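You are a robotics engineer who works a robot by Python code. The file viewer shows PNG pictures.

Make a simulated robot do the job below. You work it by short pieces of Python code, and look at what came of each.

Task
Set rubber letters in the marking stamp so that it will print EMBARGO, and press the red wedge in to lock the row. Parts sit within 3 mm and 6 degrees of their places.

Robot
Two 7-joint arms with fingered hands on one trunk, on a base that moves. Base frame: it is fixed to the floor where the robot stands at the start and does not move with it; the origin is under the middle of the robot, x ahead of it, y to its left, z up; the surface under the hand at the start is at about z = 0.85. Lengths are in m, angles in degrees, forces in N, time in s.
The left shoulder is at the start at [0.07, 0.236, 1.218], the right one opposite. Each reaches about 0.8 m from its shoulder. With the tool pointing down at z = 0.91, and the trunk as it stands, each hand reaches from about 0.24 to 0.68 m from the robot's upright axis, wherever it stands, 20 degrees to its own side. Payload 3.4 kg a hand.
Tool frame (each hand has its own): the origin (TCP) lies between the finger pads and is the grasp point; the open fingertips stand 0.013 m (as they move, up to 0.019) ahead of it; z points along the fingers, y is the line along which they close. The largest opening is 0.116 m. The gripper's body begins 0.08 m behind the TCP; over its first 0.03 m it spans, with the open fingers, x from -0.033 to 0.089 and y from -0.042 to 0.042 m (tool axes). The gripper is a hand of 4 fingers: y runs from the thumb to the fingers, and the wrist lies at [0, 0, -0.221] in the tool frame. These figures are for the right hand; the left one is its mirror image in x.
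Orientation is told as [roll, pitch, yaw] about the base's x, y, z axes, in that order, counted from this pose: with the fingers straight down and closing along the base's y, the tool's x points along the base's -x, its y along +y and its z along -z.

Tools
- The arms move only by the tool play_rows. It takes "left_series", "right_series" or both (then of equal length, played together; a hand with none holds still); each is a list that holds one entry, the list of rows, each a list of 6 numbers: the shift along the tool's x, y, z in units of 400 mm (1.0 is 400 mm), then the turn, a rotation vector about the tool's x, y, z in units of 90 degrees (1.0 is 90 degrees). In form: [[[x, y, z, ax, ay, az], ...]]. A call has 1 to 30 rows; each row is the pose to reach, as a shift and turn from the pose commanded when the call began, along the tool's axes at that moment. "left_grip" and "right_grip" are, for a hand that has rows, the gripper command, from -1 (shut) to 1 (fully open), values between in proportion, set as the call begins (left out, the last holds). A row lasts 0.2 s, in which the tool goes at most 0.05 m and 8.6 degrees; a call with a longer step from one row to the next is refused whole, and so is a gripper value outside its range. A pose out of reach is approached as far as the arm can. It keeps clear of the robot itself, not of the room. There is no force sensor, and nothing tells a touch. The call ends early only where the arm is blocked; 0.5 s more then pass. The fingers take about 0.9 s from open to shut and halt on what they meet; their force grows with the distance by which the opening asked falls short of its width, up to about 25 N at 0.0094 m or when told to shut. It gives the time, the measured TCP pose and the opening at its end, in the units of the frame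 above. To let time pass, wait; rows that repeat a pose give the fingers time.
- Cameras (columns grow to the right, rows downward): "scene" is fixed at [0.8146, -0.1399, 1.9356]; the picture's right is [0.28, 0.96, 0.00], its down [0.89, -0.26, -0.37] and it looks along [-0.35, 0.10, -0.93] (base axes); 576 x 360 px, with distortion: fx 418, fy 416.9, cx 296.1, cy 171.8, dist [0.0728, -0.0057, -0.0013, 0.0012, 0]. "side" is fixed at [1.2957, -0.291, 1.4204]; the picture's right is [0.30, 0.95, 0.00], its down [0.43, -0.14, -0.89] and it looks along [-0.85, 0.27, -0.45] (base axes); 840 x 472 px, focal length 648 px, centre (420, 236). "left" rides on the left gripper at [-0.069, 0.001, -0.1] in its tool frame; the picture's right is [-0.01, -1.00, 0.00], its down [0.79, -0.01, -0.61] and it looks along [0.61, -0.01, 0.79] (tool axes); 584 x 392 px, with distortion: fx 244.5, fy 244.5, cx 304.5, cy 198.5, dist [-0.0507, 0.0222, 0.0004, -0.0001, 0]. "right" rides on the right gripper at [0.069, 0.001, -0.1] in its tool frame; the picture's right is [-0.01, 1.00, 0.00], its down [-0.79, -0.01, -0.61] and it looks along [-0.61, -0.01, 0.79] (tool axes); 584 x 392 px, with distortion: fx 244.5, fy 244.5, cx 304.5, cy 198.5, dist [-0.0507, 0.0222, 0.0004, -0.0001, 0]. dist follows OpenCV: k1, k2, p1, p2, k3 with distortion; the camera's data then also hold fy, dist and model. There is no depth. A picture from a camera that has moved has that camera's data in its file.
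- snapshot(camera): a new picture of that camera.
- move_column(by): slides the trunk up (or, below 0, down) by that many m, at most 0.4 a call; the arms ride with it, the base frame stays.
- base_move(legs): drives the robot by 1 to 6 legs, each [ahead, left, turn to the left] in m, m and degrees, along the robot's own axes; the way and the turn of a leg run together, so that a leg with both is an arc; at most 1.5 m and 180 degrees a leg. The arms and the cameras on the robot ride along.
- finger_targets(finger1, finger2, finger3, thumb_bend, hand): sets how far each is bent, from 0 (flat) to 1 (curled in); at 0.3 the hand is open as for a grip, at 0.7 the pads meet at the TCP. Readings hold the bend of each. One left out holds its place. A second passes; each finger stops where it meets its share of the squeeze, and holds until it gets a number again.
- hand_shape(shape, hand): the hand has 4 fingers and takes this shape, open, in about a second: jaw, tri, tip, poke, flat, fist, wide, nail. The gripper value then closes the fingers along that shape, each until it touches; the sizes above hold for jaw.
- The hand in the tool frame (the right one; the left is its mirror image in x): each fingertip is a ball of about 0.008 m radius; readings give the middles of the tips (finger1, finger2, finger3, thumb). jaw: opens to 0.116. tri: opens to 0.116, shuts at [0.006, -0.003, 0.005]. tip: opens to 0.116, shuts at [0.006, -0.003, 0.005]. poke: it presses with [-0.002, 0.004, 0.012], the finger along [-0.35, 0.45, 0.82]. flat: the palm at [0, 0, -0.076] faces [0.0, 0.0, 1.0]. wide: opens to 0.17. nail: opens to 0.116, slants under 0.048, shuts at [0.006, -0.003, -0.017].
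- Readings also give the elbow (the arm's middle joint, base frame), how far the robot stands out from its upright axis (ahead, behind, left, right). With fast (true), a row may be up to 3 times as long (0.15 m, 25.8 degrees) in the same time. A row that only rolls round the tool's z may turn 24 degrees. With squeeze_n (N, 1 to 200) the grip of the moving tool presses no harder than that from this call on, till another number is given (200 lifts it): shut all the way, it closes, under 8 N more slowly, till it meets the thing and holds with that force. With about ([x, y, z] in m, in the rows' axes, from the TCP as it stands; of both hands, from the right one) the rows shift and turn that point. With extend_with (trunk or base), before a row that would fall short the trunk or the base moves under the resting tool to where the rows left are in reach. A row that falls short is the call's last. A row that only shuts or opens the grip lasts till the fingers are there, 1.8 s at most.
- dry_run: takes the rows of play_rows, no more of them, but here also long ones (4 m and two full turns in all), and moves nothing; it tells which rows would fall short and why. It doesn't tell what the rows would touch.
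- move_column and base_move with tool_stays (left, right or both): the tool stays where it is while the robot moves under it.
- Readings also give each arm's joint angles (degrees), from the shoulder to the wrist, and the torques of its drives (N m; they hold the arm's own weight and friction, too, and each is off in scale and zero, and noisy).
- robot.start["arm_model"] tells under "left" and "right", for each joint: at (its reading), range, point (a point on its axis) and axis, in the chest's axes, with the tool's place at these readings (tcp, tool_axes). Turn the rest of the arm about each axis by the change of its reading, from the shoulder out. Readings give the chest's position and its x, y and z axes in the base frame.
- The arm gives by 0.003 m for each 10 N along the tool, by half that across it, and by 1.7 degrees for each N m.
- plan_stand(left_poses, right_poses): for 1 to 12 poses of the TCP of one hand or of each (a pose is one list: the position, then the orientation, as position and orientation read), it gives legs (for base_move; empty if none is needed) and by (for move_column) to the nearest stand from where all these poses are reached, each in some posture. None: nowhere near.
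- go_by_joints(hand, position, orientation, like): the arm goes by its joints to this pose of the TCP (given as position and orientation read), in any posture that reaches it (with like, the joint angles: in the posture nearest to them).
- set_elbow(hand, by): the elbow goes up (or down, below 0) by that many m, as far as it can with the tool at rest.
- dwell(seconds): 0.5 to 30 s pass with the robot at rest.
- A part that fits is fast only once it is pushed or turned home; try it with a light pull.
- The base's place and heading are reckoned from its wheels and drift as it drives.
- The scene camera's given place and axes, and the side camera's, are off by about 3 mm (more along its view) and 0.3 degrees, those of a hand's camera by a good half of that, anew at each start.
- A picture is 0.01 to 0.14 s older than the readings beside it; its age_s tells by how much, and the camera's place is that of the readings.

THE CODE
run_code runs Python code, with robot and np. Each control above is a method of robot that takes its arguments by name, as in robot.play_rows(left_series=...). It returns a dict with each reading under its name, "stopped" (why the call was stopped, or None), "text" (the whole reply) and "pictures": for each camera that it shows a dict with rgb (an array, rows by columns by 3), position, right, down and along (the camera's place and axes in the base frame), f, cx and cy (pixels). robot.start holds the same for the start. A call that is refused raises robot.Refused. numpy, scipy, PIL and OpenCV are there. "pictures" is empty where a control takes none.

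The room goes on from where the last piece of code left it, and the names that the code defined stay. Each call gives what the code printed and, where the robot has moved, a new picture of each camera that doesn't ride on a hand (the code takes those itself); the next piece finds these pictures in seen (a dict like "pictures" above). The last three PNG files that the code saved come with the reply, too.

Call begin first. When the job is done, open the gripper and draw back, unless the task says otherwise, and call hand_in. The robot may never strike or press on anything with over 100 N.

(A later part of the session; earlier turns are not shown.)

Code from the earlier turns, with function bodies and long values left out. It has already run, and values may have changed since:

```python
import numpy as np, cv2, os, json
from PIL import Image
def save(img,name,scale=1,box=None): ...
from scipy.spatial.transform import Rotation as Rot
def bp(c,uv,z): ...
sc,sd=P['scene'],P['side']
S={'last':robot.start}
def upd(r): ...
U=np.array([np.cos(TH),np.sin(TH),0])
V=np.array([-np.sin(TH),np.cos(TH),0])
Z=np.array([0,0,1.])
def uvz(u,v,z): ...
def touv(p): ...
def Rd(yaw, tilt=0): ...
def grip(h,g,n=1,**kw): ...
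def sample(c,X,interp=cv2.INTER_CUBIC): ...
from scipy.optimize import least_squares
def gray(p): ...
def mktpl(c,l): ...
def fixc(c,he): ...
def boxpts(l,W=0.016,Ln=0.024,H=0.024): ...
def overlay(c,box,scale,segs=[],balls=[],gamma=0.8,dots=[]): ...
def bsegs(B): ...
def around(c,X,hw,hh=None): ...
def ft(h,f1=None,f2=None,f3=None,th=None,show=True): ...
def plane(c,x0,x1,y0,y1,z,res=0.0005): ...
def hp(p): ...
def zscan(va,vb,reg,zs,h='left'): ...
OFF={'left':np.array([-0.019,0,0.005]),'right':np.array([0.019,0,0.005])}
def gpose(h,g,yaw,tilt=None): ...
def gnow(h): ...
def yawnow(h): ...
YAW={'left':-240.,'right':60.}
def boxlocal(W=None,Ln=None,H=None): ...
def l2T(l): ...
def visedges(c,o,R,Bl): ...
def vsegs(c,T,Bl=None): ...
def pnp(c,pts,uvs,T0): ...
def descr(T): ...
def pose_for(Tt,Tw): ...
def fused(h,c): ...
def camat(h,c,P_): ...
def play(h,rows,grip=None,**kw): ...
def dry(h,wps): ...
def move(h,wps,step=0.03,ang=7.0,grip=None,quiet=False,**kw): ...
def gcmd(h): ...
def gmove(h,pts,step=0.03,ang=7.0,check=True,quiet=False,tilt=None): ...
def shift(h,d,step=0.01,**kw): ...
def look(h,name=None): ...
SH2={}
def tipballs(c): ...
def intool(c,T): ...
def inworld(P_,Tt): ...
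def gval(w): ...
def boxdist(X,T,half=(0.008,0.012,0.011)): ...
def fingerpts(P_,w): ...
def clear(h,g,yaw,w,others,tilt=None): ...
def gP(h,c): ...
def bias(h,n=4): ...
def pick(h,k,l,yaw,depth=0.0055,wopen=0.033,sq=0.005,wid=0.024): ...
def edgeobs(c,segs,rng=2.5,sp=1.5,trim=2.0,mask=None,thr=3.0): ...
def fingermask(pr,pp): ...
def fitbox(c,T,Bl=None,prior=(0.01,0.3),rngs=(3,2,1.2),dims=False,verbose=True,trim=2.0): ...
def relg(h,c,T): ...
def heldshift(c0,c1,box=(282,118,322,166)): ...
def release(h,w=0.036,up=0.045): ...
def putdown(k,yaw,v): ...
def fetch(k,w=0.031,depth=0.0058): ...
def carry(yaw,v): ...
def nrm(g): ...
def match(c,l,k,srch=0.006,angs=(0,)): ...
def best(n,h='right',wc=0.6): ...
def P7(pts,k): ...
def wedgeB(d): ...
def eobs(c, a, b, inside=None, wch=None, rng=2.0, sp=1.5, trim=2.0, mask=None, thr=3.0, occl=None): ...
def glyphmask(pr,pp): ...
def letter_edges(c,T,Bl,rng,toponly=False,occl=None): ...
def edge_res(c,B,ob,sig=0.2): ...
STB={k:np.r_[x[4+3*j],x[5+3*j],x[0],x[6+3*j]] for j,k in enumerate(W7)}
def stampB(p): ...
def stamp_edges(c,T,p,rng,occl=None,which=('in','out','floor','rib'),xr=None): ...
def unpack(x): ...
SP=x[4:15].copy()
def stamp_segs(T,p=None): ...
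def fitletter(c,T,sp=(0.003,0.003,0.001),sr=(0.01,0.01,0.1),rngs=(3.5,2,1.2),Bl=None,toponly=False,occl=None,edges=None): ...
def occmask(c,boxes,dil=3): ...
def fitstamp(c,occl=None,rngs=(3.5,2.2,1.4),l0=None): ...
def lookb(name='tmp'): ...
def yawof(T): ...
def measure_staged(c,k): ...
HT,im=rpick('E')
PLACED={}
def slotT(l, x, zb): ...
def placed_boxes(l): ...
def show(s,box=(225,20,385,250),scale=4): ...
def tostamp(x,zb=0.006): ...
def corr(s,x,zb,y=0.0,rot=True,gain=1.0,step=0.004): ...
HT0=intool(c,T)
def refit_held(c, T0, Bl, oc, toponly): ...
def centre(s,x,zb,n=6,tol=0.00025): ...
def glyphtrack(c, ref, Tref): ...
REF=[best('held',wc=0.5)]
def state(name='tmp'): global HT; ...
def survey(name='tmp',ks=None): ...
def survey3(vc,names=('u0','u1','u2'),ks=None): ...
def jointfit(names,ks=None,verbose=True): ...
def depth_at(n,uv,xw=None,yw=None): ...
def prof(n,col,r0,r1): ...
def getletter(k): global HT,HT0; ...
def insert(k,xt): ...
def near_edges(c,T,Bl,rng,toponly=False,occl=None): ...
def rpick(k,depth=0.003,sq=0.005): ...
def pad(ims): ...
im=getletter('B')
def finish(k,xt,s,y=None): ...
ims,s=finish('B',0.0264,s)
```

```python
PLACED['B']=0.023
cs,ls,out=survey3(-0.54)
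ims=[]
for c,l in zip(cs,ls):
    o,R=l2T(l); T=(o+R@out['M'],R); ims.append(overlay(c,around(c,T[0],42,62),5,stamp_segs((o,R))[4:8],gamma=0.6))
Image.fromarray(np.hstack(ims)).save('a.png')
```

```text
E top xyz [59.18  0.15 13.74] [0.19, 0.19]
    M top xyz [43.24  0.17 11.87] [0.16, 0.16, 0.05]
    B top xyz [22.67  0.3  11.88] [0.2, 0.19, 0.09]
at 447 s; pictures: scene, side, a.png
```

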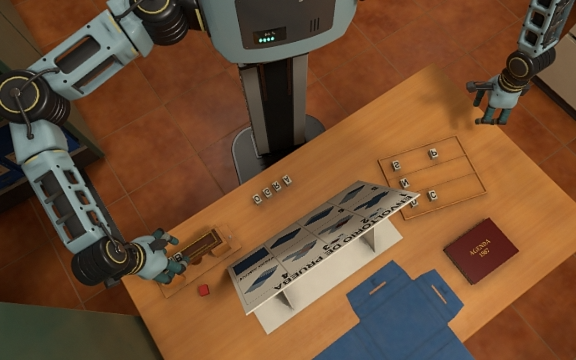

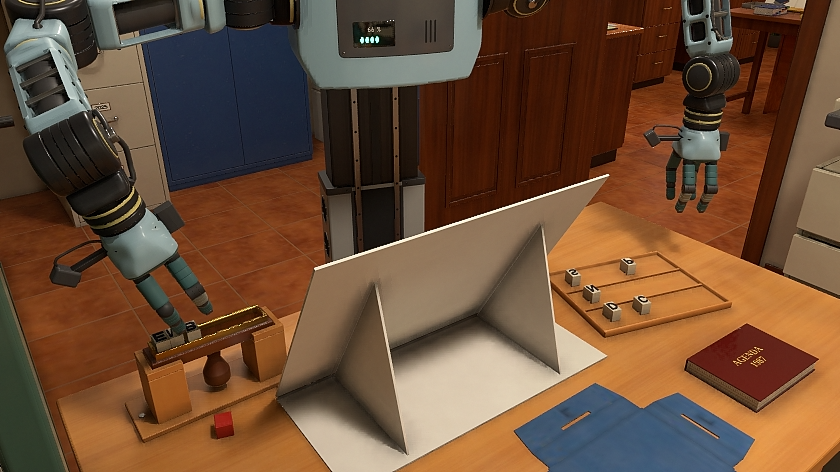

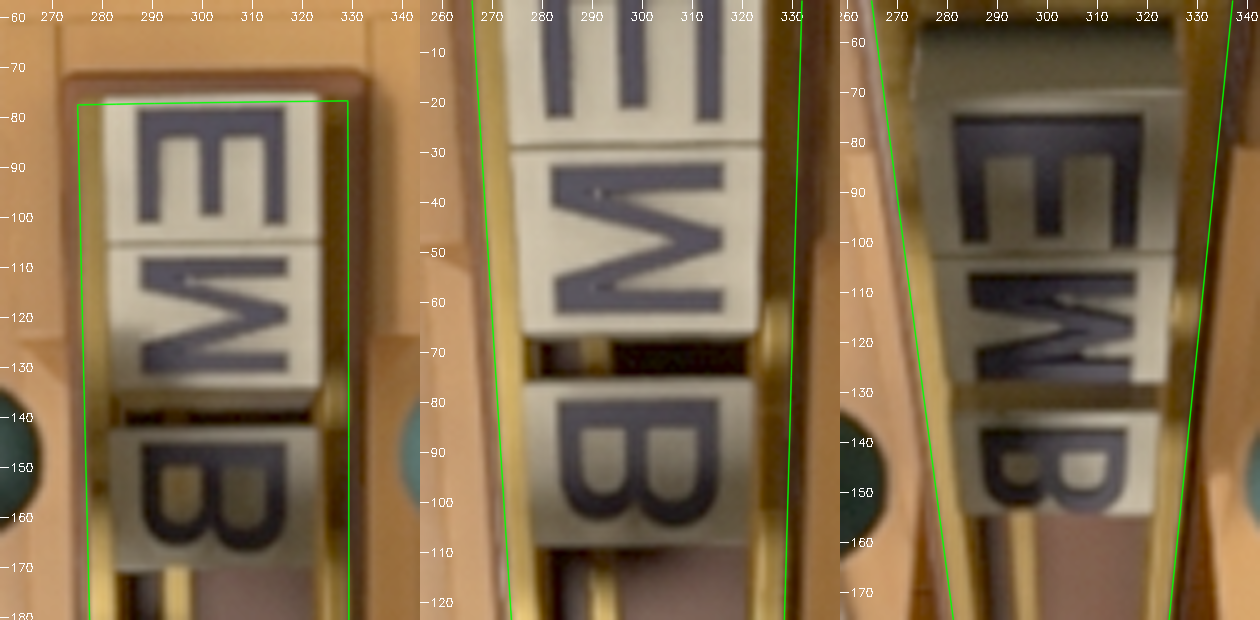

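```python
PLACED['B']=0.0225; PLACED['M']=0.0425; PLACED['E']=0.0585
def support(c,T,Bl=None,edges=None,occl=None):
    Bl=boxlocal() if Bl is None else Bl
    ob=(edges or letter_edges)(c,T,Bl,1.0,False,occl)
    r=edge_res(c,T[0]+Bl@T[1].T,[o[:5]+(99,) for o in ob],1.0)
    return float(np.sum(np.exp(-0.5*(r/0.25)**2)))
def fitmulti(c,T,starts,occl=None,edges=None,Bl=None,**kw):
    res=[]
    for d in starts:
        T1,q=fitletter(c,(T[0]+T[1]@np.array(d)*1e-3,T[1]),occl=occl,edges=edges,Bl=Bl,**kw); res.append((support(c,T1,Bl,edges,occl),T1,q))
    res.sort(key=lambda r:-r[0]); return res[0][1],res[0][2]+(round(res[0][0]),)
STARTS=[(0,0,0),(1.2,0,0),(-1.2,0,0),(0,1,0),(0,-1,0),(1.2,1,0),(-1.2,-1,0),(1.2,-1,0),(-1.2,1,0)]
c=best('held',wc=0.5); T,q=fitmulti(c,inworld(c['P'],HT0),STARTS,sp=(0.001,0.001,0.001),sr=(0.05,0.05,0.05),rngs=(2.5,1.5,1.2)); print('B redo',descr(T),q,touv(T[0]-gP('right',c))*1e3)
def measure_staged(c,k):
    others=[l2T(STB[j])[0]+boxlocal()@l2T(STB[j])[1].T for j in STB if j!=k and STB[j][:3]@V<STB[k][:3]@V]
    return fitmulti(c,l2T(STB[k]),STARTS,occl=occmask(c,others,2),sp=(0.002,0.002,0.0006),sr=(0.005,0.005,0.015),rngs=(2.5,1.5,1.2))
def rpick(k,depth=0.003,sq=0.005):
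    h='right'; ims=[]
    c=lookb(); T,q=measure_staged(c,k); T0=T; d=T[0]-Z*depth-gP(h,c); yaw=yawof(T)+90
    print('  hover',descr(T),q)
    g=gcmd(h)+d
    gmove(h,[(np.r_[g[:2],gcmd(h)[2]-0.004],yaw),(g+Z*0.0003,yaw)],step=0.006,check=False,quiet=True)
    for i in range(3):
        c=lookb(); T,q=fitmulti(c,T0,STARTS[:5],sp=(0.001,0.001,0.0003),sr=(0.005,0.005,0.01),edges=near_edges,rngs=(2.5,1.5,1.2)); d=T[0]-Z*depth-gP(h,c); print('  offset',np.round(touv(d)*1e3,2),q)
        if (abs(d@U)<0.0005 and abs(d@V)<0.001 and abs(d[2])<0.0009) or i==2: break
        shift(h,d*0.7,quiet=True)
    ims.append(overlay(c,(245,90,365,190),4,vsegs(c,T),gamma=0.6)); Tt=intool(c,T)
    r=grip(h,gval(0.024-sq),n=4)
    shift(h,Z*0.03,step=0.01,quiet=True); upd(robot.dwell(seconds=0.5))
    c=lookb('held'); T,q=fitmulti(c,inworld(c['P'],Tt),STARTS,sp=(0.001,0.001,0.0007),sr=(0.03,0.03,0.03),rngs=(2.5,1.5,1.2))
    print('held',descr(T),q,'rel',np.round(touv(T[0]-gP(h,c))*1e3,2),r['right_grip_width'])
    ims.append(overlay(c,(245,90,365,190),4,vsegs(c,T),gamma=0.6))
    STB.pop(k)
    return intool(c,T),np.hstack(ims)
def lower(k,xa,zend=-0.0055):
    tostamp(xa-0.0005,0.005); s=state()
    if np.abs(s['rv']).max()>0.9: corr(s,xa,0.004); s=state()
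    corr(s,xa,0.0015,rot=False,gain=0.8); s=state()
    for i in range(6):
        if abs(s['bot'][1])<0.0003 and abs(s['bot'][0]-xa)<0.0012: break
        corr(s,xa,0.0012,rot=False,gain=0.5); s=state()
    assert abs(s['bot'][1])<0.00045
    d0=s['d'].copy()
    for zb in (-0.0025,zend):
        corr(s,None,zb,rot=False,step=0.002); s=state()
        assert s['d'][1]-d0[1]<1.3,'pushed back'
    return s
im=getletter('A')
s=lower('A',0.0028)
Image.fromarray(pad([im,show(s,(255,60,350,180),4)])).save('b.png')
```

```text
B redo uvz [ 388.1 -171.7  904.5] yaw 21.3 tilt(about rt,up) -0.2 1.6 (116, 0.12, 74) [-1.5327 -2.5759  6.8263]
  hover uvz [ 389.8 -201.   870.1] yaw 19.3 tilt(about rt,up) -0.0 0.1 (86, 0.12, 62)
  offset [-1.14  1.58 -0.2 ] (69, 0.05, 59)
  offset [-0.12  0.71  0.27] (75, 0.17, 52)
held uvz [ 388.3 -199.8  900.4] yaw 20.3 tilt(about rt,up) -0.6 -0.6 (85, 0.12, 64) rel [-1.19  0.72  3.33] 0.0209
right g [ 435.2 -512.6  970.6] err [-0.7  1.2 -0.3] rot [-0.5 -0.1  0. ] w 0.0206 q [75.3, 71.3, -92.6, 92.6, -74.8, 72.7, -1.8]
  bottom [1.63 0.21 4.11] top [ 1.51  0.22 24.11] rot [-0.  -0.3 -0. ] | st [-0.3 -0.4  0.7] (145, 0.18) slip px [ 0.    -0.375] 0.85
  bottom [ 2.99 -0.18  1.95] top [ 2.86 -0.18 21.95] rot [-0.  -0.4 -0. ] | st [-0.2 -0.1  0.1] (140, 0.17) slip px [-0.5   -0.875] 0.85
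  bottom [ 2.63 -0.11 -1.85] top [ 2.49 -0.1  18.15] rot [-0.  -0.4 -0. ] | st [-0.1 -0.9  0.3] (163, 0.19) slip px [ 0.25  -0.625] 0.86
  bottom [ 3.61 -0.41 -4.47] top [ 3.5  -0.4  15.53] rot [-0.  -0.3 -0. ] | st [ 0.2  0.4 -0.4] (165, 0.19) slip px [ 0.5   -0.625] 0.87
at 468 s; pictures: scene, side, b.png
```

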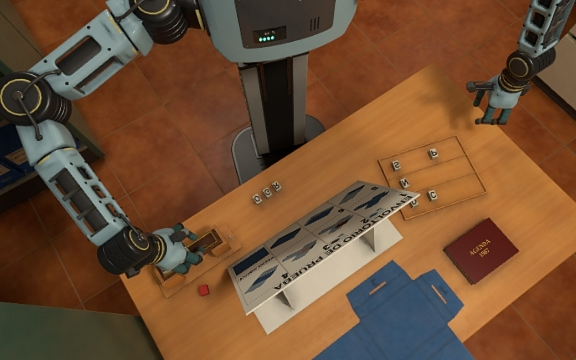

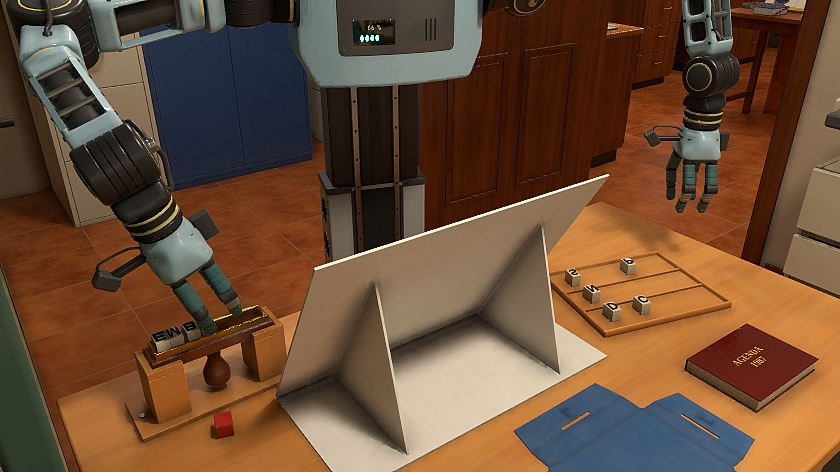

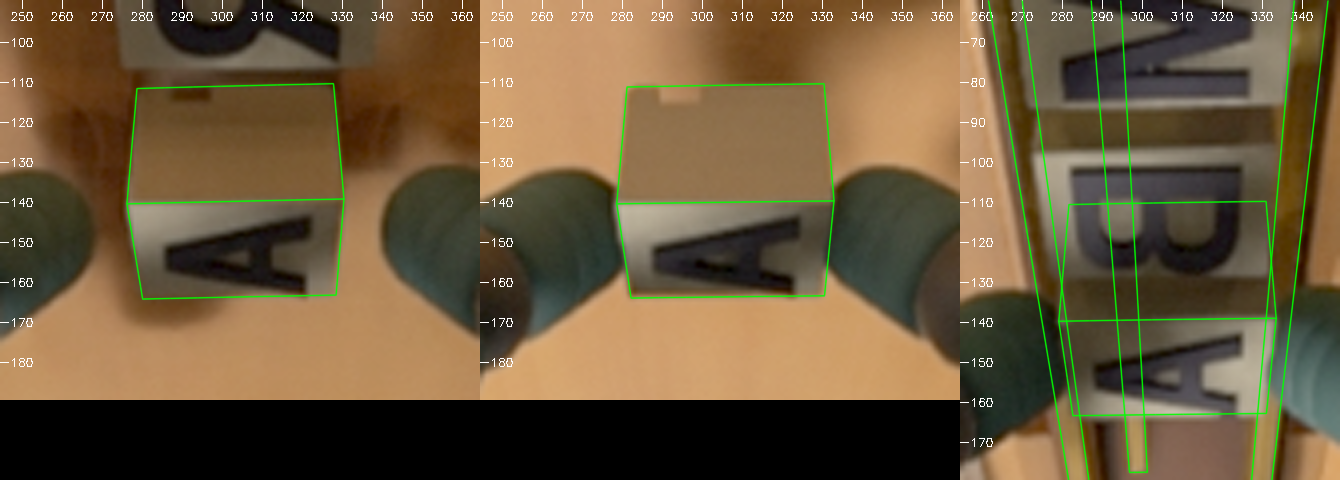

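```python
def slide(k,xt,s,zs=-0.0055):
    d0=s['d'].copy(); ims=[]
    for i in range(5):
        corr(s,xt+0.0005,zs,y=0.0,rot=False,step=0.0015,gain=0.9); s=state()
        if s['bot'][0]>xt-0.0001 or s['d'][1]-d0[1]>1.0: break
    ims.append(overlay(s['c'],(255,30,350,180),4,gamma=0.6))
    return s,ims
def drop(k,xt,s):
    corr(s,None,-0.0073,y=None,rot=False,step=0.0015); s=state()
    ims=[overlay(s['c'],(255,30,350,180),4,gamma=0.6)]
    grip('right',gval(0.033),n=3)
    shift('right',Z*0.02,step=0.008,quiet=True)
    PLACED[k]=xt
    c,out,segs=survey(ks=list(PLACED)[-3:]); ims.append(overlay(c,(255,0,350,150),4,gamma=0.6))
    return ims
PLACED['B']=0.0265
s,ims=slide('A',0.0105,s)
Image.fromarray(pad(ims)).save('b.png')
```

```text
bottom [ 8.82  0.31 -5.49] top [ 8.71  0.32 14.51] rot [-0.  -0.3 -0. ] | st [ 0.2 -1.3 -0.4] (162, 0.13) slip px [ 0.625 -1.   ] 0.84
  bottom [11.22  0.26 -5.47] top [11.08  0.27 14.53] rot [-0.  -0.4  0. ] | st [-0.1 -1.  -0.4] (160, 0.15) slip px [ 0.5   -0.625] 0.84
at 470 s; pictures: scene, side, b.png
```

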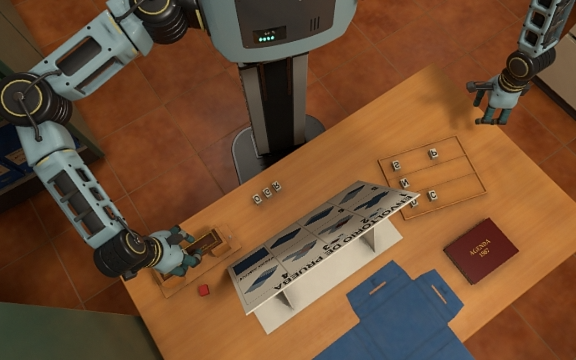

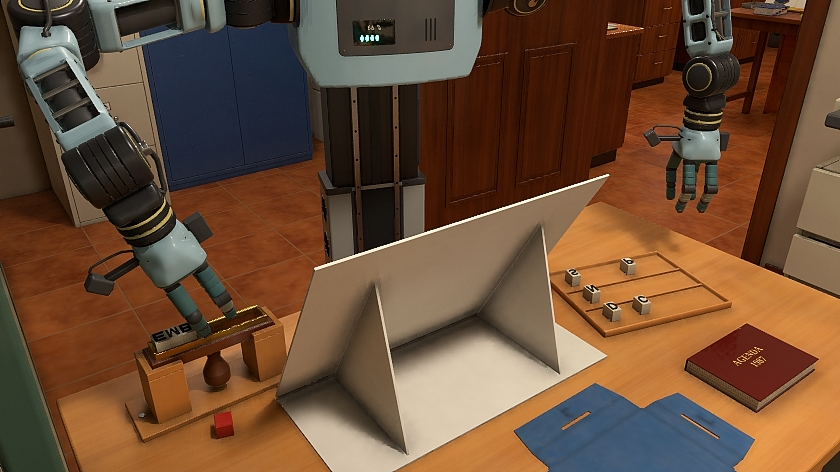

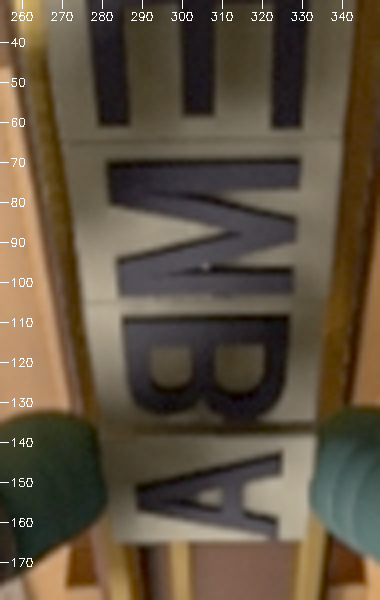

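```python
def drop(k,xt,s):
    corr(s,None,max(-0.0068,s['bot'][2]-0.001),y=None,rot=False,step=0.0015); s=state()
    grip('right',gval(0.033),n=3)
    shift('right',Z*0.02,step=0.008,quiet=True)
    PLACED[k]=xt
    c,out,segs=survey(ks=list(PLACED)[-3:])
    return [overlay(c,(255,0,350,150),4,gamma=0.6)]
ims0=drop('A',0.0105,s)
im=getletter('R')
s=lower('R',-0.009)
s,ims=slide('R',-0.0055,s)
Image.fromarray(pad(ims0+[im[:,480:]]+ims)).save('b.png')
```

```text
bottom [11.21  0.24 -5.55] top [11.07  0.25 14.44] rot [-0.  -0.4  0. ] | st [-0.1 -1.  -0.8] (160, 0.13) slip px [ 0.5   -0.375] 0.86
    M xyz [44.57  0.2  12.  ] 0.71
    B xyz [28.53  0.22 12.  ] 0.75
    A xyz [12.27  0.28 12.  ] 0.78
   stamp [-0.   0.  -0.1] (237, 0.14)
  hover uvz [ 389.4 -238.9  877.9] yaw 18.6 tilt(about rt,up) 0.2 -4.2 (99, 0.17, 62)
  offset [ 0.73 -1.55 -1.45] (47, 0.14, 32)
  offset [-0.68  6.58 -2.76] (59, 0.15, 38)
  offset [ 0.44 -1.72 -2.41] (61, 0.13, 38)
held uvz [ 389.6 -237.1  903. ] yaw 19.1 tilt(about rt,up) -3.4 1.3 (106, 0.12, 68) rel [ 0.29 -2.28  0.55] 0.0194
right g [ 433.8 -497.8  973.3] err [-0.3  0.3  0. ] rot [0.1 0.1 0.1] w 0.0191 q [74.7, 73.9, -91.5, 98.9, -77.7, 70.0, 0.8]
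  bottom [-9.73  0.22  5.66] top [-9.73  0.23 25.66] rot [-0.  -0.   0.4] | st [-0.3  0.6  0.3] (157, 0.2) slip px [0.625 2.25 ] 0.16
  bottom [-6.93  0.13 -0.29] top [-6.93  0.14 19.71] rot [-0.   0.   0.4] | st [-0.4 -0.   0.5] (143, 0.21) slip px [ 0.875 -5.375] 0.19
  bottom [-11.53  -0.01   4.27] top [-11.54  -0.    24.27] rot [-0.  -0.   0.4] | st [-0.4  0.6  0.4] (138, 0.19) slip px [-0.125  6.25 ] 0.18
  bottom [-11.74   0.02   4.2 ] top [-11.74   0.03  24.2 ] rot [-0.  -0.   0.4] | st [-0.4 -0.4 -0.5] (134, 0.21) slip px [-0.25  5.5 ] 0.18
  bottom [-6.68  0.03 -0.69] top [-6.66  0.04 19.31] rot [-0.   0.   0.4] | st [-0.3 -0.7 -0.5] (146, 0.2) slip px [ 0.25 -4.  ] 0.2
  bottom [-8.39 -0.14 -0.18] top [-8.38 -0.13 19.82] rot [-0.   0.   0.4] | st [ 0.1 -0.2  0.4] (176, 0.19) slip px [ 0.125 -2.625] 0.17
  bottom [-10.18   0.39  -1.26] top [-10.18   0.4   18.74] rot [-0.   0.   0.4] | st [-0.5 -0.6 -0.1] (152, 0.21) slip px [0.    1.125] 0.18
Traceback (most recent call last):
  File "code63", line 11, in <module>
    s=lower('R',-0.009)
  File "code61", line 47, in lower
    assert s['d'][1]-d0[1]<1.3,'pushed back'
           ^^^^^^^^^^^^^^^^^^^
AssertionError: pushed back
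at 493 s; pictures: scene, side
```

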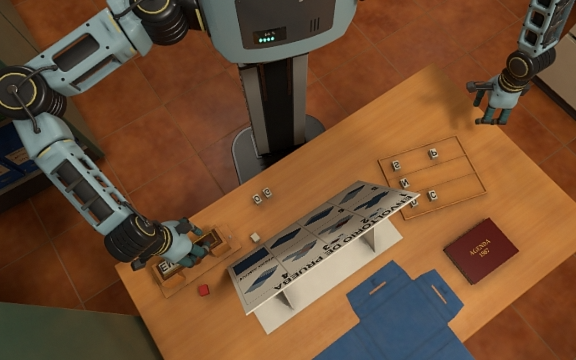

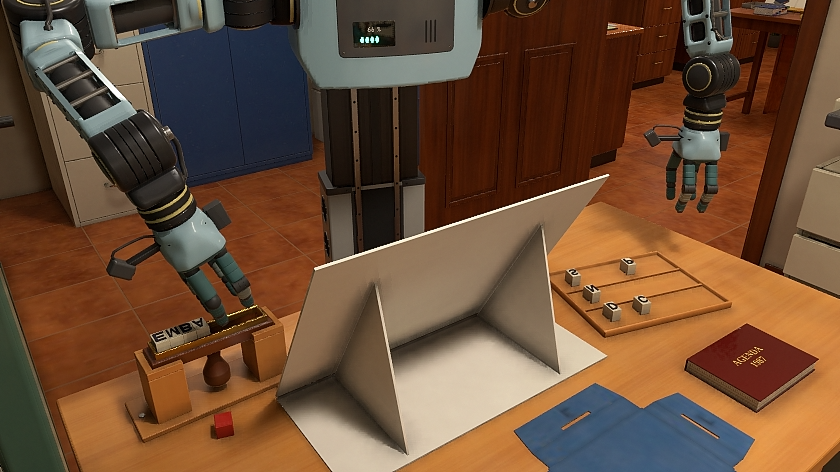

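```python
shift('right',Z*0.03,step=0.01,quiet=True)
grip('right',gval(0.05),n=3)
X=bp(sc,(255,238),0.858); print(touv(X))
gmove('right',[(uvz(0.43,-0.42,1.0),108.9),(uvz(0.44,-0.35,0.96),108.9)],tilt=15)
c=look('right','f0'); save(c['rgb'],'a.png',2)
save(SH2['held']['rgb'],'b.png',4,(245,90,365,190))
```

```text
[ 0.4697 -0.3465  0.858 ]
right g [ 440. -350.  960.] err [-0.5  0.5 -1.4] rot [-0.2 -0.1  0. ] w 0.0501 q [77.7, 42.0, -102.6, 117.3, -115.9, 89.2, 60.8]
at 498 s; pictures: scene, side, a.png, b.png
```

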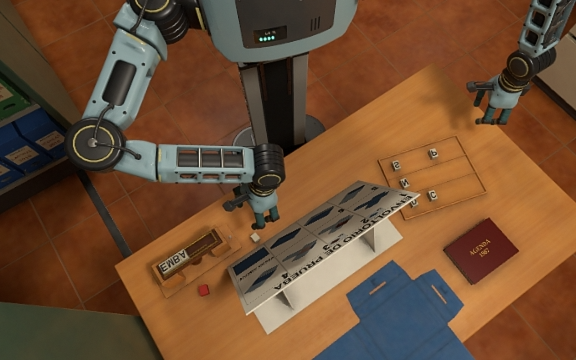

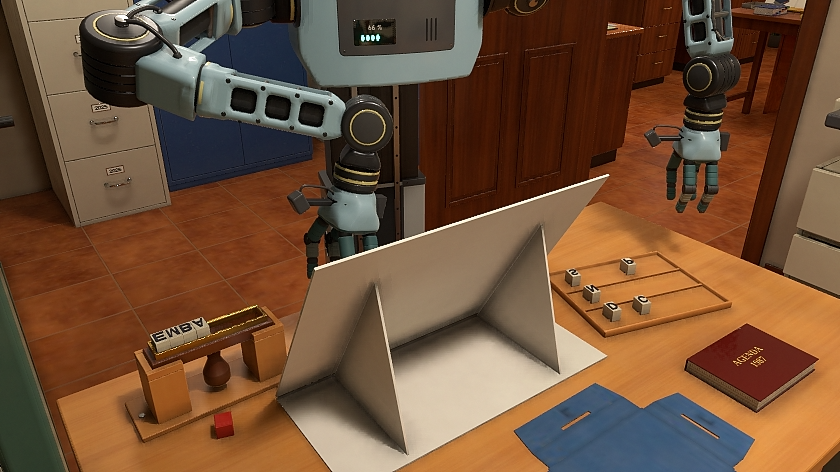

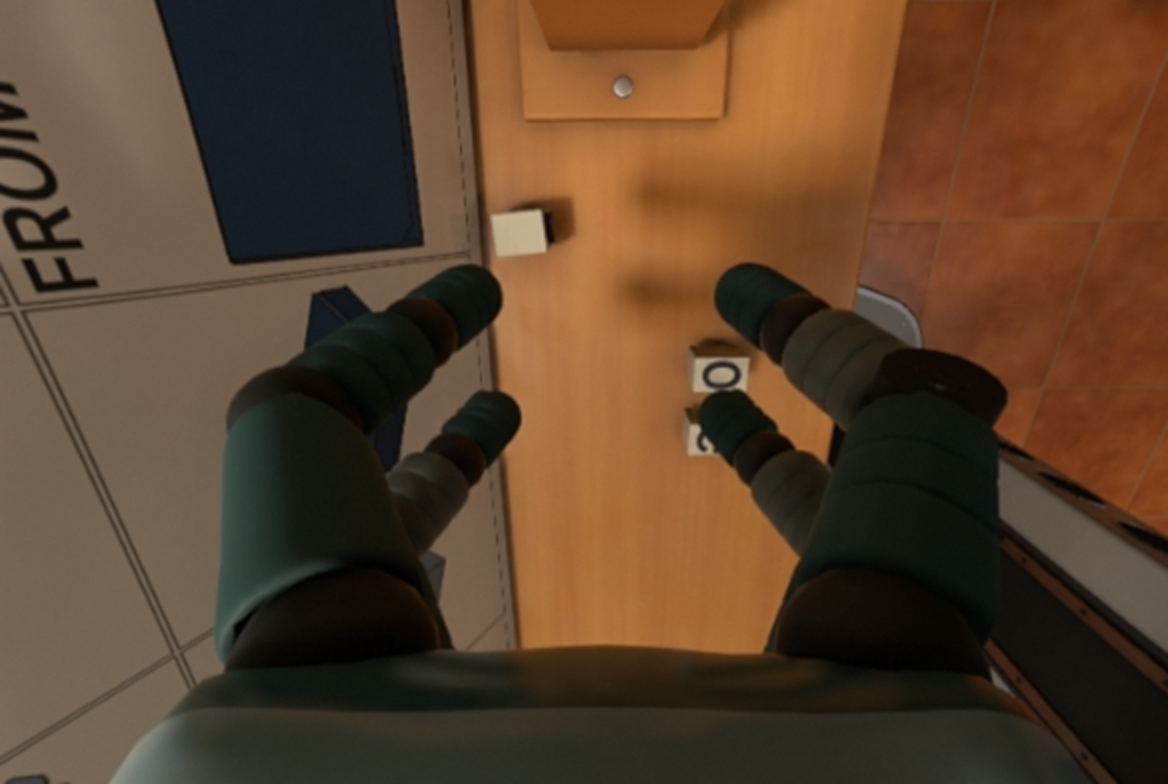

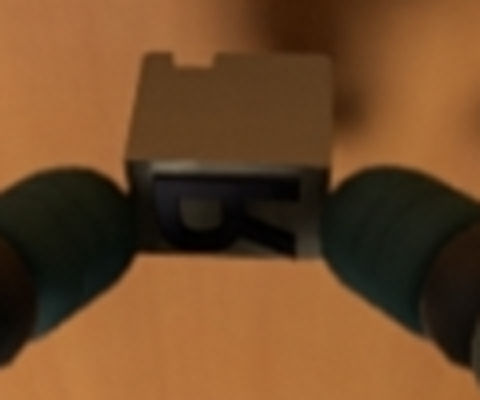

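```python
def rob(r): return np.sign(r)*np.sqrt(np.log1p(r*r))
def fitletter(c,T,sp=(0.003,0.003,0.001),sr=(0.01,0.01,0.1),rngs=(3.5,2,1.2),Bl=None,toponly=False,occl=None,edges=None,Tp=None):
    Bl=boxlocal() if Bl is None else Bl; Tp=T if Tp is None else Tp; edges=edges or letter_edges
    x=np.r_[Tp[1].T@(T[0]-Tp[0]),0,0,0]
    mk=lambda x:(Tp[0]+Tp[1]@x[:3],Tp[1]@Rot.from_rotvec(x[3:6]).as_matrix())
    for rng in rngs:
        ob=edges(c,mk(x),Bl,rng,toponly,occl)
        def f(x):
            T=mk(x); return np.r_[rob(edge_res(c,T[0]+Bl@T[1].T,ob,0.5))*0.45,x[:3]/sp,x[3:]/sr]
        so=least_squares(f,x,x_scale=[1e-3]*3+[0.02]*3); x=so.x
    T=mk(x); pri=float(np.sum((x[:3]/sp)**2)+np.sum((x[3:]/sr)**2))
    return T,(len(ob),round(float(np.median(np.abs(edge_res(c,T[0]+Bl@T[1].T,ob,1.0)))),2),round(pri,1))
def fitmulti(c,T,starts,occl=None,edges=None,Bl=None,**kw):
    res=[]
    for d in starts:
        T1,q=fitletter(c,(T[0]+T[1]@np.array(d)*1e-3,T[1]),occl=occl,edges=edges,Bl=Bl,Tp=T,**kw); res.append((support(c,T1,Bl,edges,occl)-1.5*q[2],T1,q))
    res.sort(key=lambda r:-r[0]); return res[0][1],res[0][2]+(round(res[0][0]),)
c=best('f0',wc=0.5)
cs_=np.array([bp(c,(np.array(p)/2-0.25),0.874) for p in [(492,214),(543,209),(548,250),(495,256)]]); print([np.round(touv(p)*1e3,1) for p in cs_])
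e=(cs_[0]-cs_[1]+cs_[3]-cs_[2]); RL=np.r_[cs_.mean(0),np.degrees(np.arctan2(e[1],e[0]))]
BR=boxlocal(0.016,0.020,0.024)
T,q=fitletter(c,l2T(RL),Bl=BR,sp=(0.002,0.002,0.0005),toponly=True); print(descr(T),q); RL=np.r_[T[0],yawof(T)]
print('placard foot',[np.round(touv(bp(c,np.array(p)/2,0.853))*1e3,1) for p in [(470,60),(481,200),(494,370),(513,620)]])
print('base plate',[np.round(touv(bp(c,np.array(p)/2,0.857))*1e3,1) for p in [(525,119),(724,117)]])
print('post',[np.round(touv(bp(c,np.array(p)/2,0.857))*1e3,1) for p in [(549,49),(699,47)]])
Image.fromarray(overlay(c,around(c,T[0],40),8,vsegs(c,T,BR),gamma=0.6)).save('a.png')
FAR=np.array([-0.019,0,0.005])
def fpose(g,yaw,tilt): R=Rd(yaw,tilt); return (np.array(g)-R@FAR,R)
yR=RL[3]+180; gR=RL[:3]-Z*0.009
print(dry('right',[fpose(uvz(0.43,-0.33,0.99),150,15),fpose(uvz(0.44,-0.33,0.98),yR,20),fpose(gR+Z*0.06-U*0.02,yR,60),fpose(gR,yR,60)]))
```

```text
[array([ 484.2, -365.8,  874. ]), array([ 464.2, -367.3,  874. ]), array([ 463.1, -351.9,  874. ]), array([ 484.5, -349.8,  874. ])]
uvz [ 474.4 -358.5  874.1] yaw 23.9 tilt(about rt,up) 0.0 0.0 (49, 0.12, 0.1)
placard foot [array([ 492.4, -422.3,  853. ]), array([ 493.1, -370.8,  853. ]), array([ 494.5, -294.1,  853. ]), array([ 499.1, -132.4,  853. ])]
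base plate [array([ 471.6, -400.8,  857. ]), array([ 392.6, -401. ,  857. ])]
post [array([ 460.9, -424.5,  857. ]), array([ 403.8, -424.8,  857. ])]
right hand would fall short: row 8 (row 8: joint 5 at its end (1 is at the shoulder); short by 0.027 m and 21.0 degrees; another posture of the arm reaches the last pose; with extend_with the robot looks for a place from which the rows are in reach)
right fingertips at the last pose, as now bent (base frame): [[0.595, -0.208, 0.898], [0.577, -0.216, 0.866], [0.551, -0.155, 0.865], [0.568, -0.148, 0.898]]
at 498 s; pictures: scene, side, a.png
```

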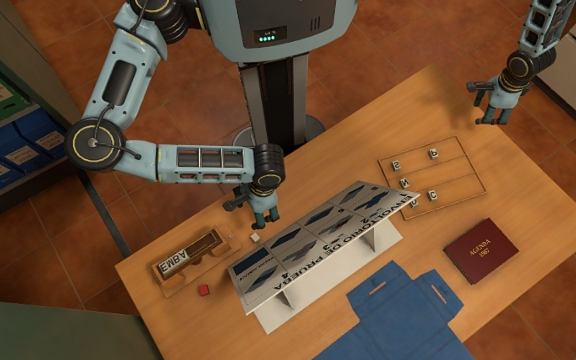

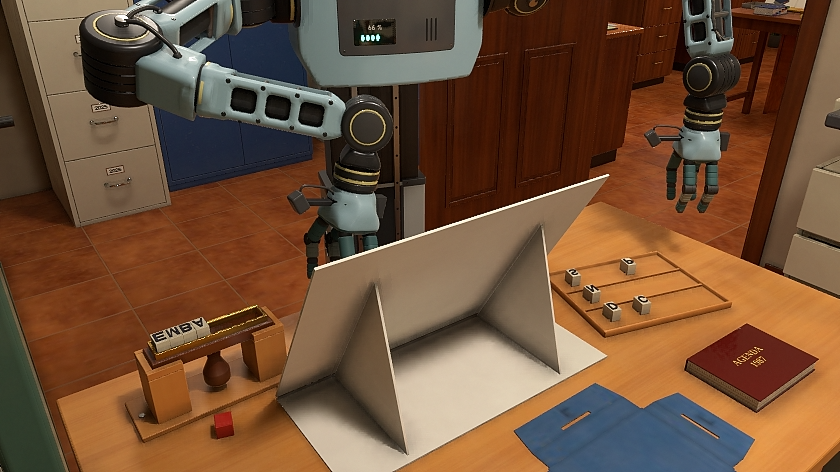

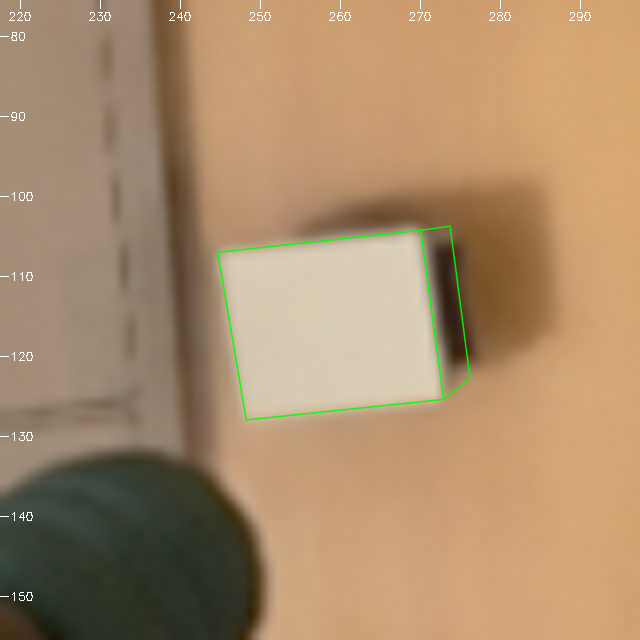

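```python
grip('right',gval(0.025),n=3)
OFF['right']=FAR.copy()
gmove('right',[(uvz(0.44,-0.33,1.0),108.9),(uvz(0.46,-0.345,1.0),19)],tilt=0)
cs_=robot.snapshot(camera='side')['pictures']['side']; c=lookb('f1')
p,R=c['P']
# side view rectified on the plane of the far finger pair
ys=np.arange(-0.09,0.09,0.0003); zs=np.arange(-0.16,0.03,0.0003)
X=p+np.stack(np.broadcast_arrays(-0.019,ys[None,:],zs[:,None]),-1)@R.T
im=np.ascontiguousarray(sample(cs_,X))
for i,y in enumerate(np.arange(-0.09,0.09,0.01)): cv2.line(im,(int((y+0.09)/0.0003),380),(int((y+0.09)/0.0003),630),(0,255,0) if i==9 else (200,200,200),1)
Image.fromarray(im).save('a.png')
save(c['rgb'],'b.png',1.5)
```

```text
right g [ 460. -345. 1000.] err [-0.5  0.4  0.1] rot [-0.1  0.3  0.2] w 0.0253 q [76.8, 55.6, -91.2, 119.7, -102.4, 83.4, 135.8]
at 503 s; pictures: scene, side, a.png, b.png
```

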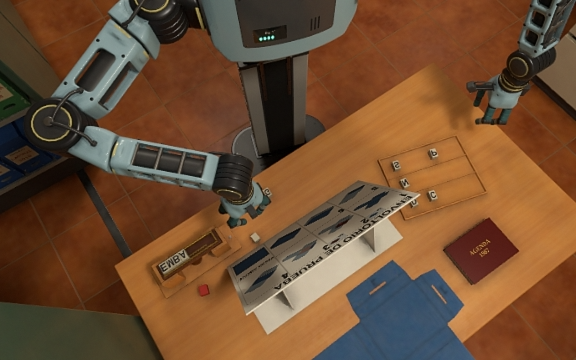

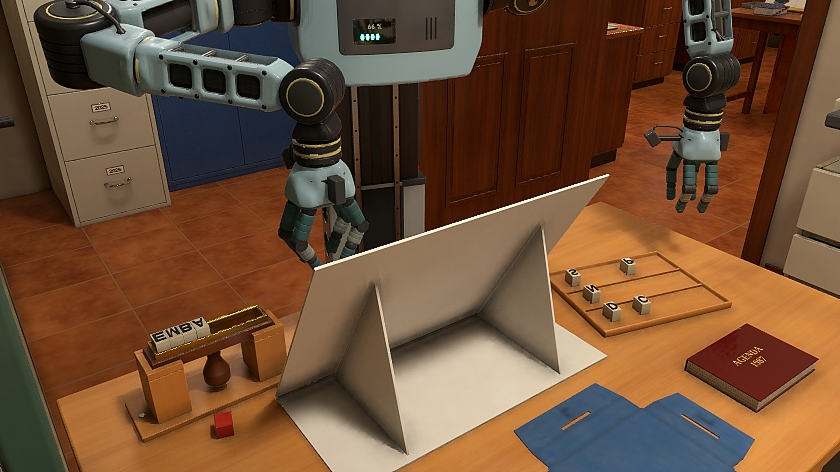

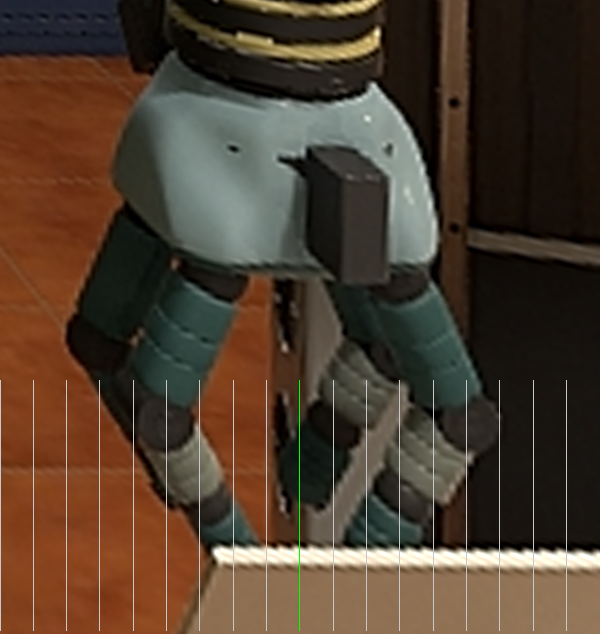

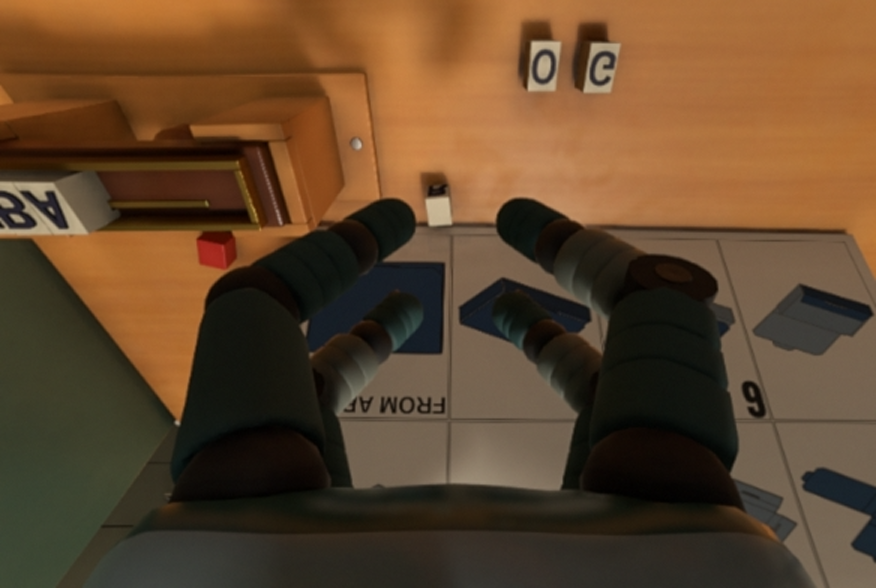

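```python
def topedges(c,T,Bl,rng,toponly=False,occl=None): return letter_edges(c,T,Bl,rng,True,occl)
gmove('right',[(RL[:3]+Z*0.1,21),(RL[:3]+Z*0.022,21)],tilt=0,step=0.015)
c=lookb(); T,q=fitmulti(c,l2T(RL),STARTS,Bl=BR,sp=(0.002,0.002,0.0005),sr=(0.005,0.005,0.02),occl=occmask(c,[],1),rngs=(2.5,1.5,1.2)); print(descr(T),q)
d=T[0]-gP('right',c); print(touv(d)*1e3)
a=overlay(c,(230,100,380,240),4,vsegs(c,T,BR),gamma=0.6)
Image.fromarray(a).save('a.png')
```

```text
right g [ 474.4 -358.5  896.1] err [-3.  -0.8  0.4] rot [-0.4  0.1 -0.4] w 0.0253 q [66.5, 50.4, -96.1, 106.2, -112.2, 71.8, 129.7]
uvz [ 474.9 -357.7  874. ] yaw 24.0 tilt(about rt,up) 0.0 0.0 (85, 0.14, 0.3, 60)
[  2.1306   1.5452 -21.9113]
at 505 s; pictures: scene, side, a.png
```

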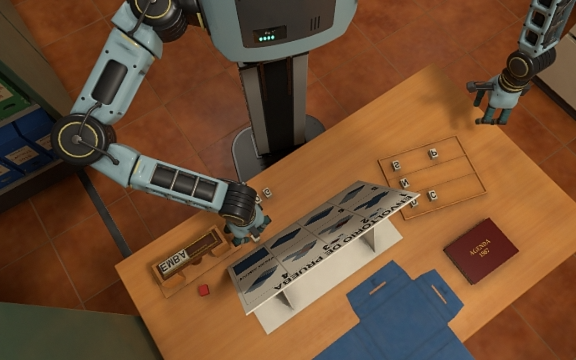

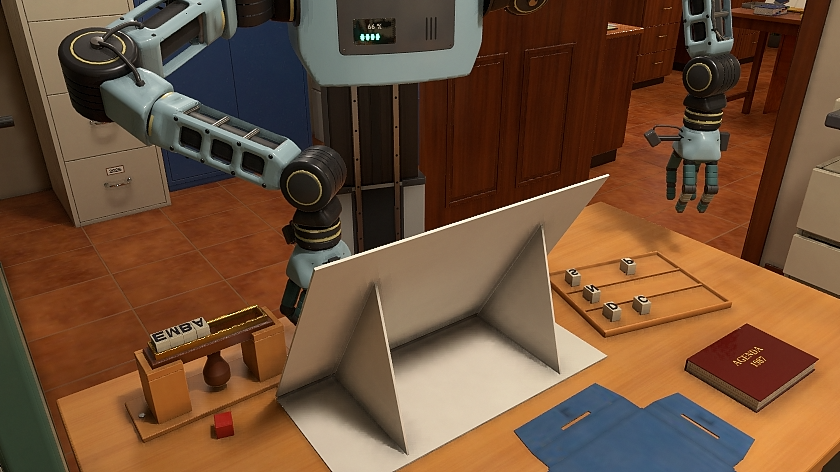

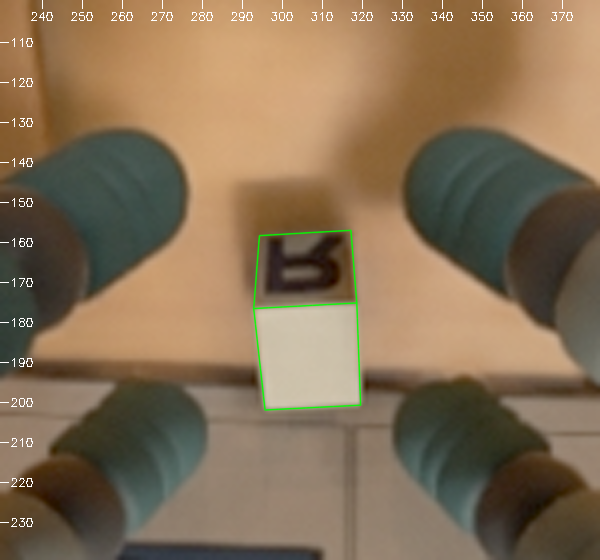

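```python
g=gcmd('right')+d-Z*0.007-U*0.001
gmove('right',[(np.r_[g[:2],gcmd('right')[2]-0.004],23),(g,23)],tilt=0,step=0.007)
c=lookb(); T,q=fitmulti(c,T,STARTS[:5],Bl=BR,sp=(0.001,0.001,0.0005),sr=(0.005,0.005,0.01),occl=occmask(c,[],1),rngs=(2.5,1.5,1.2)); d=T[0]-gP('right',c); print(descr(T),q,touv(d)*1e3)
a=overlay(c,(230,120,380,260),4,vsegs(c,T,BR),gamma=0.6)
ty=c['P'][1][:,1]
if abs(d@ty)>0.0006: shift('right',ty*(d@ty)*0.8,quiet=True)
r=grip('right',gval(0.016-0.006),n=4); print(r['right_bend'],r['right_grip_width'])
c=lookb(); b=overlay(c,(230,120,380,260),4,gamma=0.6)
shift('right',Z*0.02-U*0.002+V*0.002,step=0.008,quiet=True)
shift('right',Z*0.03-U*0.02+V*0.03,step=0.012,quiet=True)
c=lookb('heldR'); e=overlay(c,(230,120,380,260),4,gamma=0.6)
Image.fromarray(np.hstack([a,b,e])).save('a.png')
```

```text
right g [ 475.5 -356.9  867.2] err [-0.6 -0.1 -0.6] rot [-0.3  0.2 -0.1] w 0.0253 q [63.8, 47.8, -97.2, 101.7, -114.2, 68.6, 127.1]
uvz [ 475.  -357.7  873.8] yaw 24.1 tilt(about rt,up) 0.0 0.0 (100, 0.14, 0.2, 76) [ 0.398  -0.2517  7.2148]
[0.72, 0.66, 0.66, 0.67] 0.0134
at 512 s; pictures: scene, side, a.png
```

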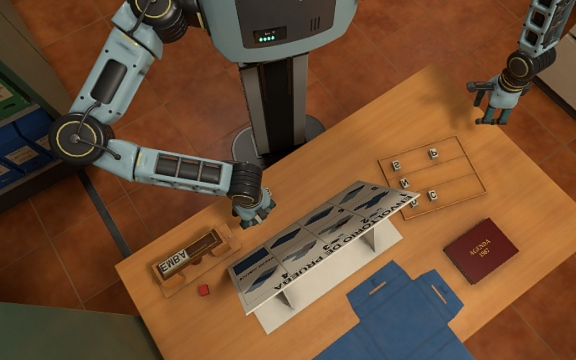

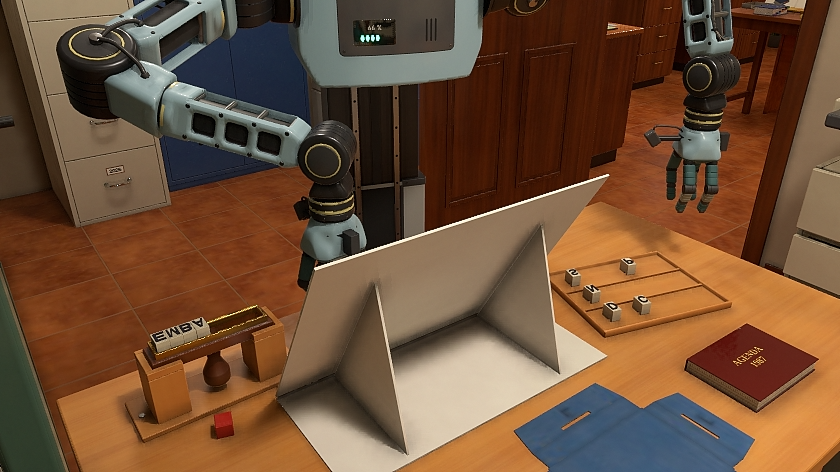

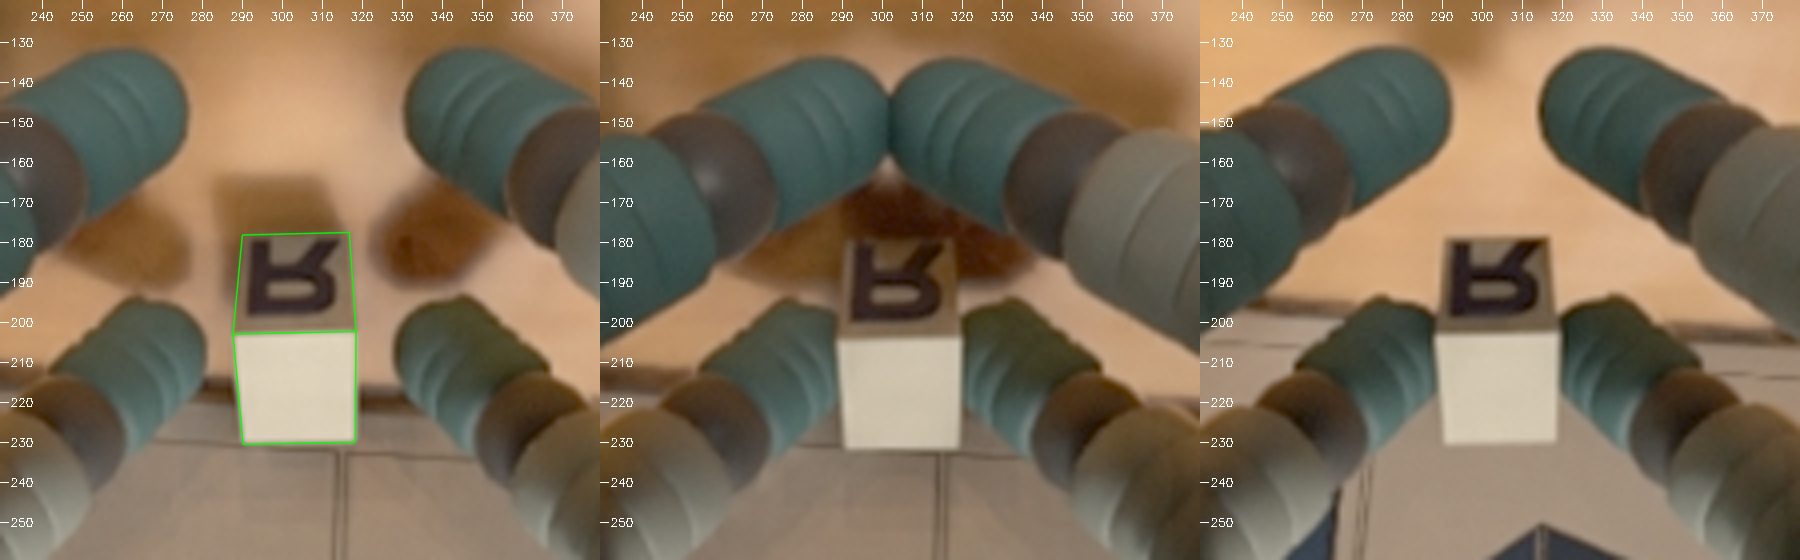

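```python
c=best('heldR',wc=0.5); T0=(gP('right',c)+Z*0.007,l2T([0,0,0,23.5])[1])
T,q=fitmulti(c,T0,STARTS,Bl=BR,sp=(0.001,0.001,0.0007),sr=(0.02,0.02,0.02),occl=occmask(c,[],0),rngs=(2.5,1.5,1.2)); print(descr(T),q,touv(T[0]-gP('right',c))*1e3)
HR=intool(c,T)
gmove('right',[(uvz(0.43,-0.27,0.94),60),(uvz(0.42,-0.17,0.94),170)],tilt=0)
for psi in (200,220,240,260,285):
    g=uvz(0.42,-0.17,0.94)
    t=dry('right',[gpose('right',g,(170+psi)/2,0),gpose('right',g,psi,10),gpose('right',g-Z*0.02,psi,40),gpose('right',g-Z*0.04,psi,68),gpose('right',uvz(0.42,-0.17,0.866),psi,68)])
    print(psi,t.split('\n')[0])
```

```text
uvz [ 453.3 -325.6  923.1] yaw 23.7 tilt(about rt,up) 0.3 -0.2 (73, 0.19, 1.5, 50) [1.0703 0.018  6.665 ]
right g [ 420. -170.  940.] err [-1.6 -1.7 -0.8] rot [-0.1 -0.2 -0.1] w 0.0085 q [79.8, 23.8, -107.4, 113.1, -107.8, 74.4, 13.4]
200 right hand would fall short: row 5, 6, 7 (row 5: joint 3, 5 at its end (1 is at the shoulder); short by 0.007 m and 8.0 degrees; another posture of the arm reaches the last pose; with extend_with the robot looks for a place from which the rows are in reach)
220 right hand would fall short: row 6, 7, 8, 9 (row 6: joint 5 at its end (1 is at the shoulder); short by 0.003 m and 6.0 degrees; another posture of the arm reaches the last pose; with extend_with the robot looks for a place from which the rows are in reach)
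240 every row is in reach
260 every row is in reach
285 right hand would fall short: row 10, 11 (row 10: joint 7 at its end (1 is at the shoulder); short by 0.006 m and 7.0 degrees; another posture of the arm reaches the last pose; with extend_with the robot looks for a place from which the rows are in reach)
at 517 s; pictures: scene, side
```

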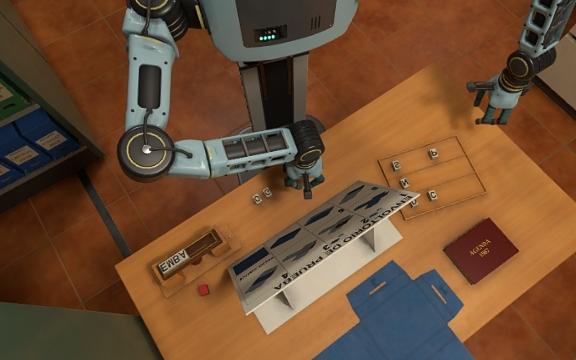

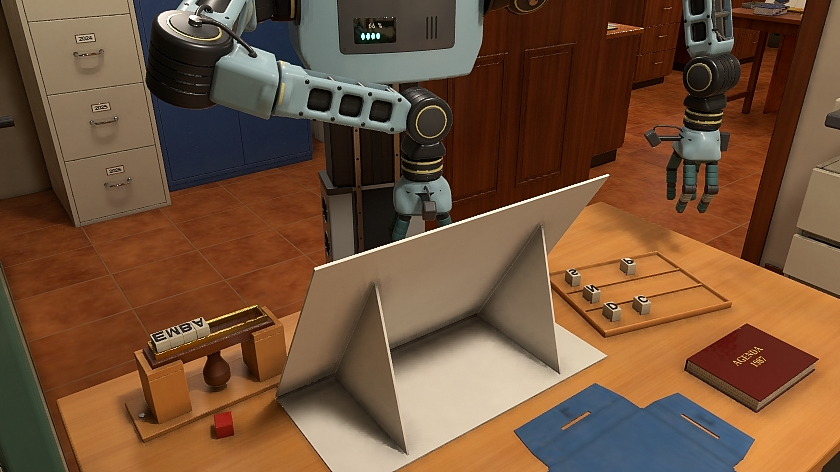

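```python
psi=243; gs=uvz(0.41,-0.15,0.94)
wps=[gpose('right',gs,205,0),gpose('right',gs,psi,10),gpose('right',gs-Z*0.015,psi,40),gpose('right',gs-Z*0.03,psi,70),gpose('right',uvz(0.41,-0.15,0.885),psi,70)]
t=dry('right',wps+[gpose('right',uvz(0.41,-0.15,0.864),psi,70)]); print(t.split('\n')[0]); assert t.startswith('every')
move('right',wps,step=0.015,ang=5); YAW['right']=psi
c=lookb(); T=inworld(c['P'],HR); B=T[0]+BR@T[1].T; print(np.round(B[:,2],4), S['last']['right_elbow'])
Image.fromarray(overlay(c,(200,100,410,280),4,vsegs(c,T,BR),gamma=0.6)).save('a.png')
```

```text
every row is in reach
right g [ 410. -150.  885.] err [-0.4 -0.2 -0.2] rot [-0.2  0.1  0.3] w 0.0084 q [-2.5, 50.8, -60.8, 114.9, -164.9, -1.4, -83.9]
[0.8767 0.8765 0.8952 0.8954 0.8682 0.868  0.8867 0.8869] [0.2062, -0.4299, 1.1173]
at 524 s; pictures: scene, side, a.png
```

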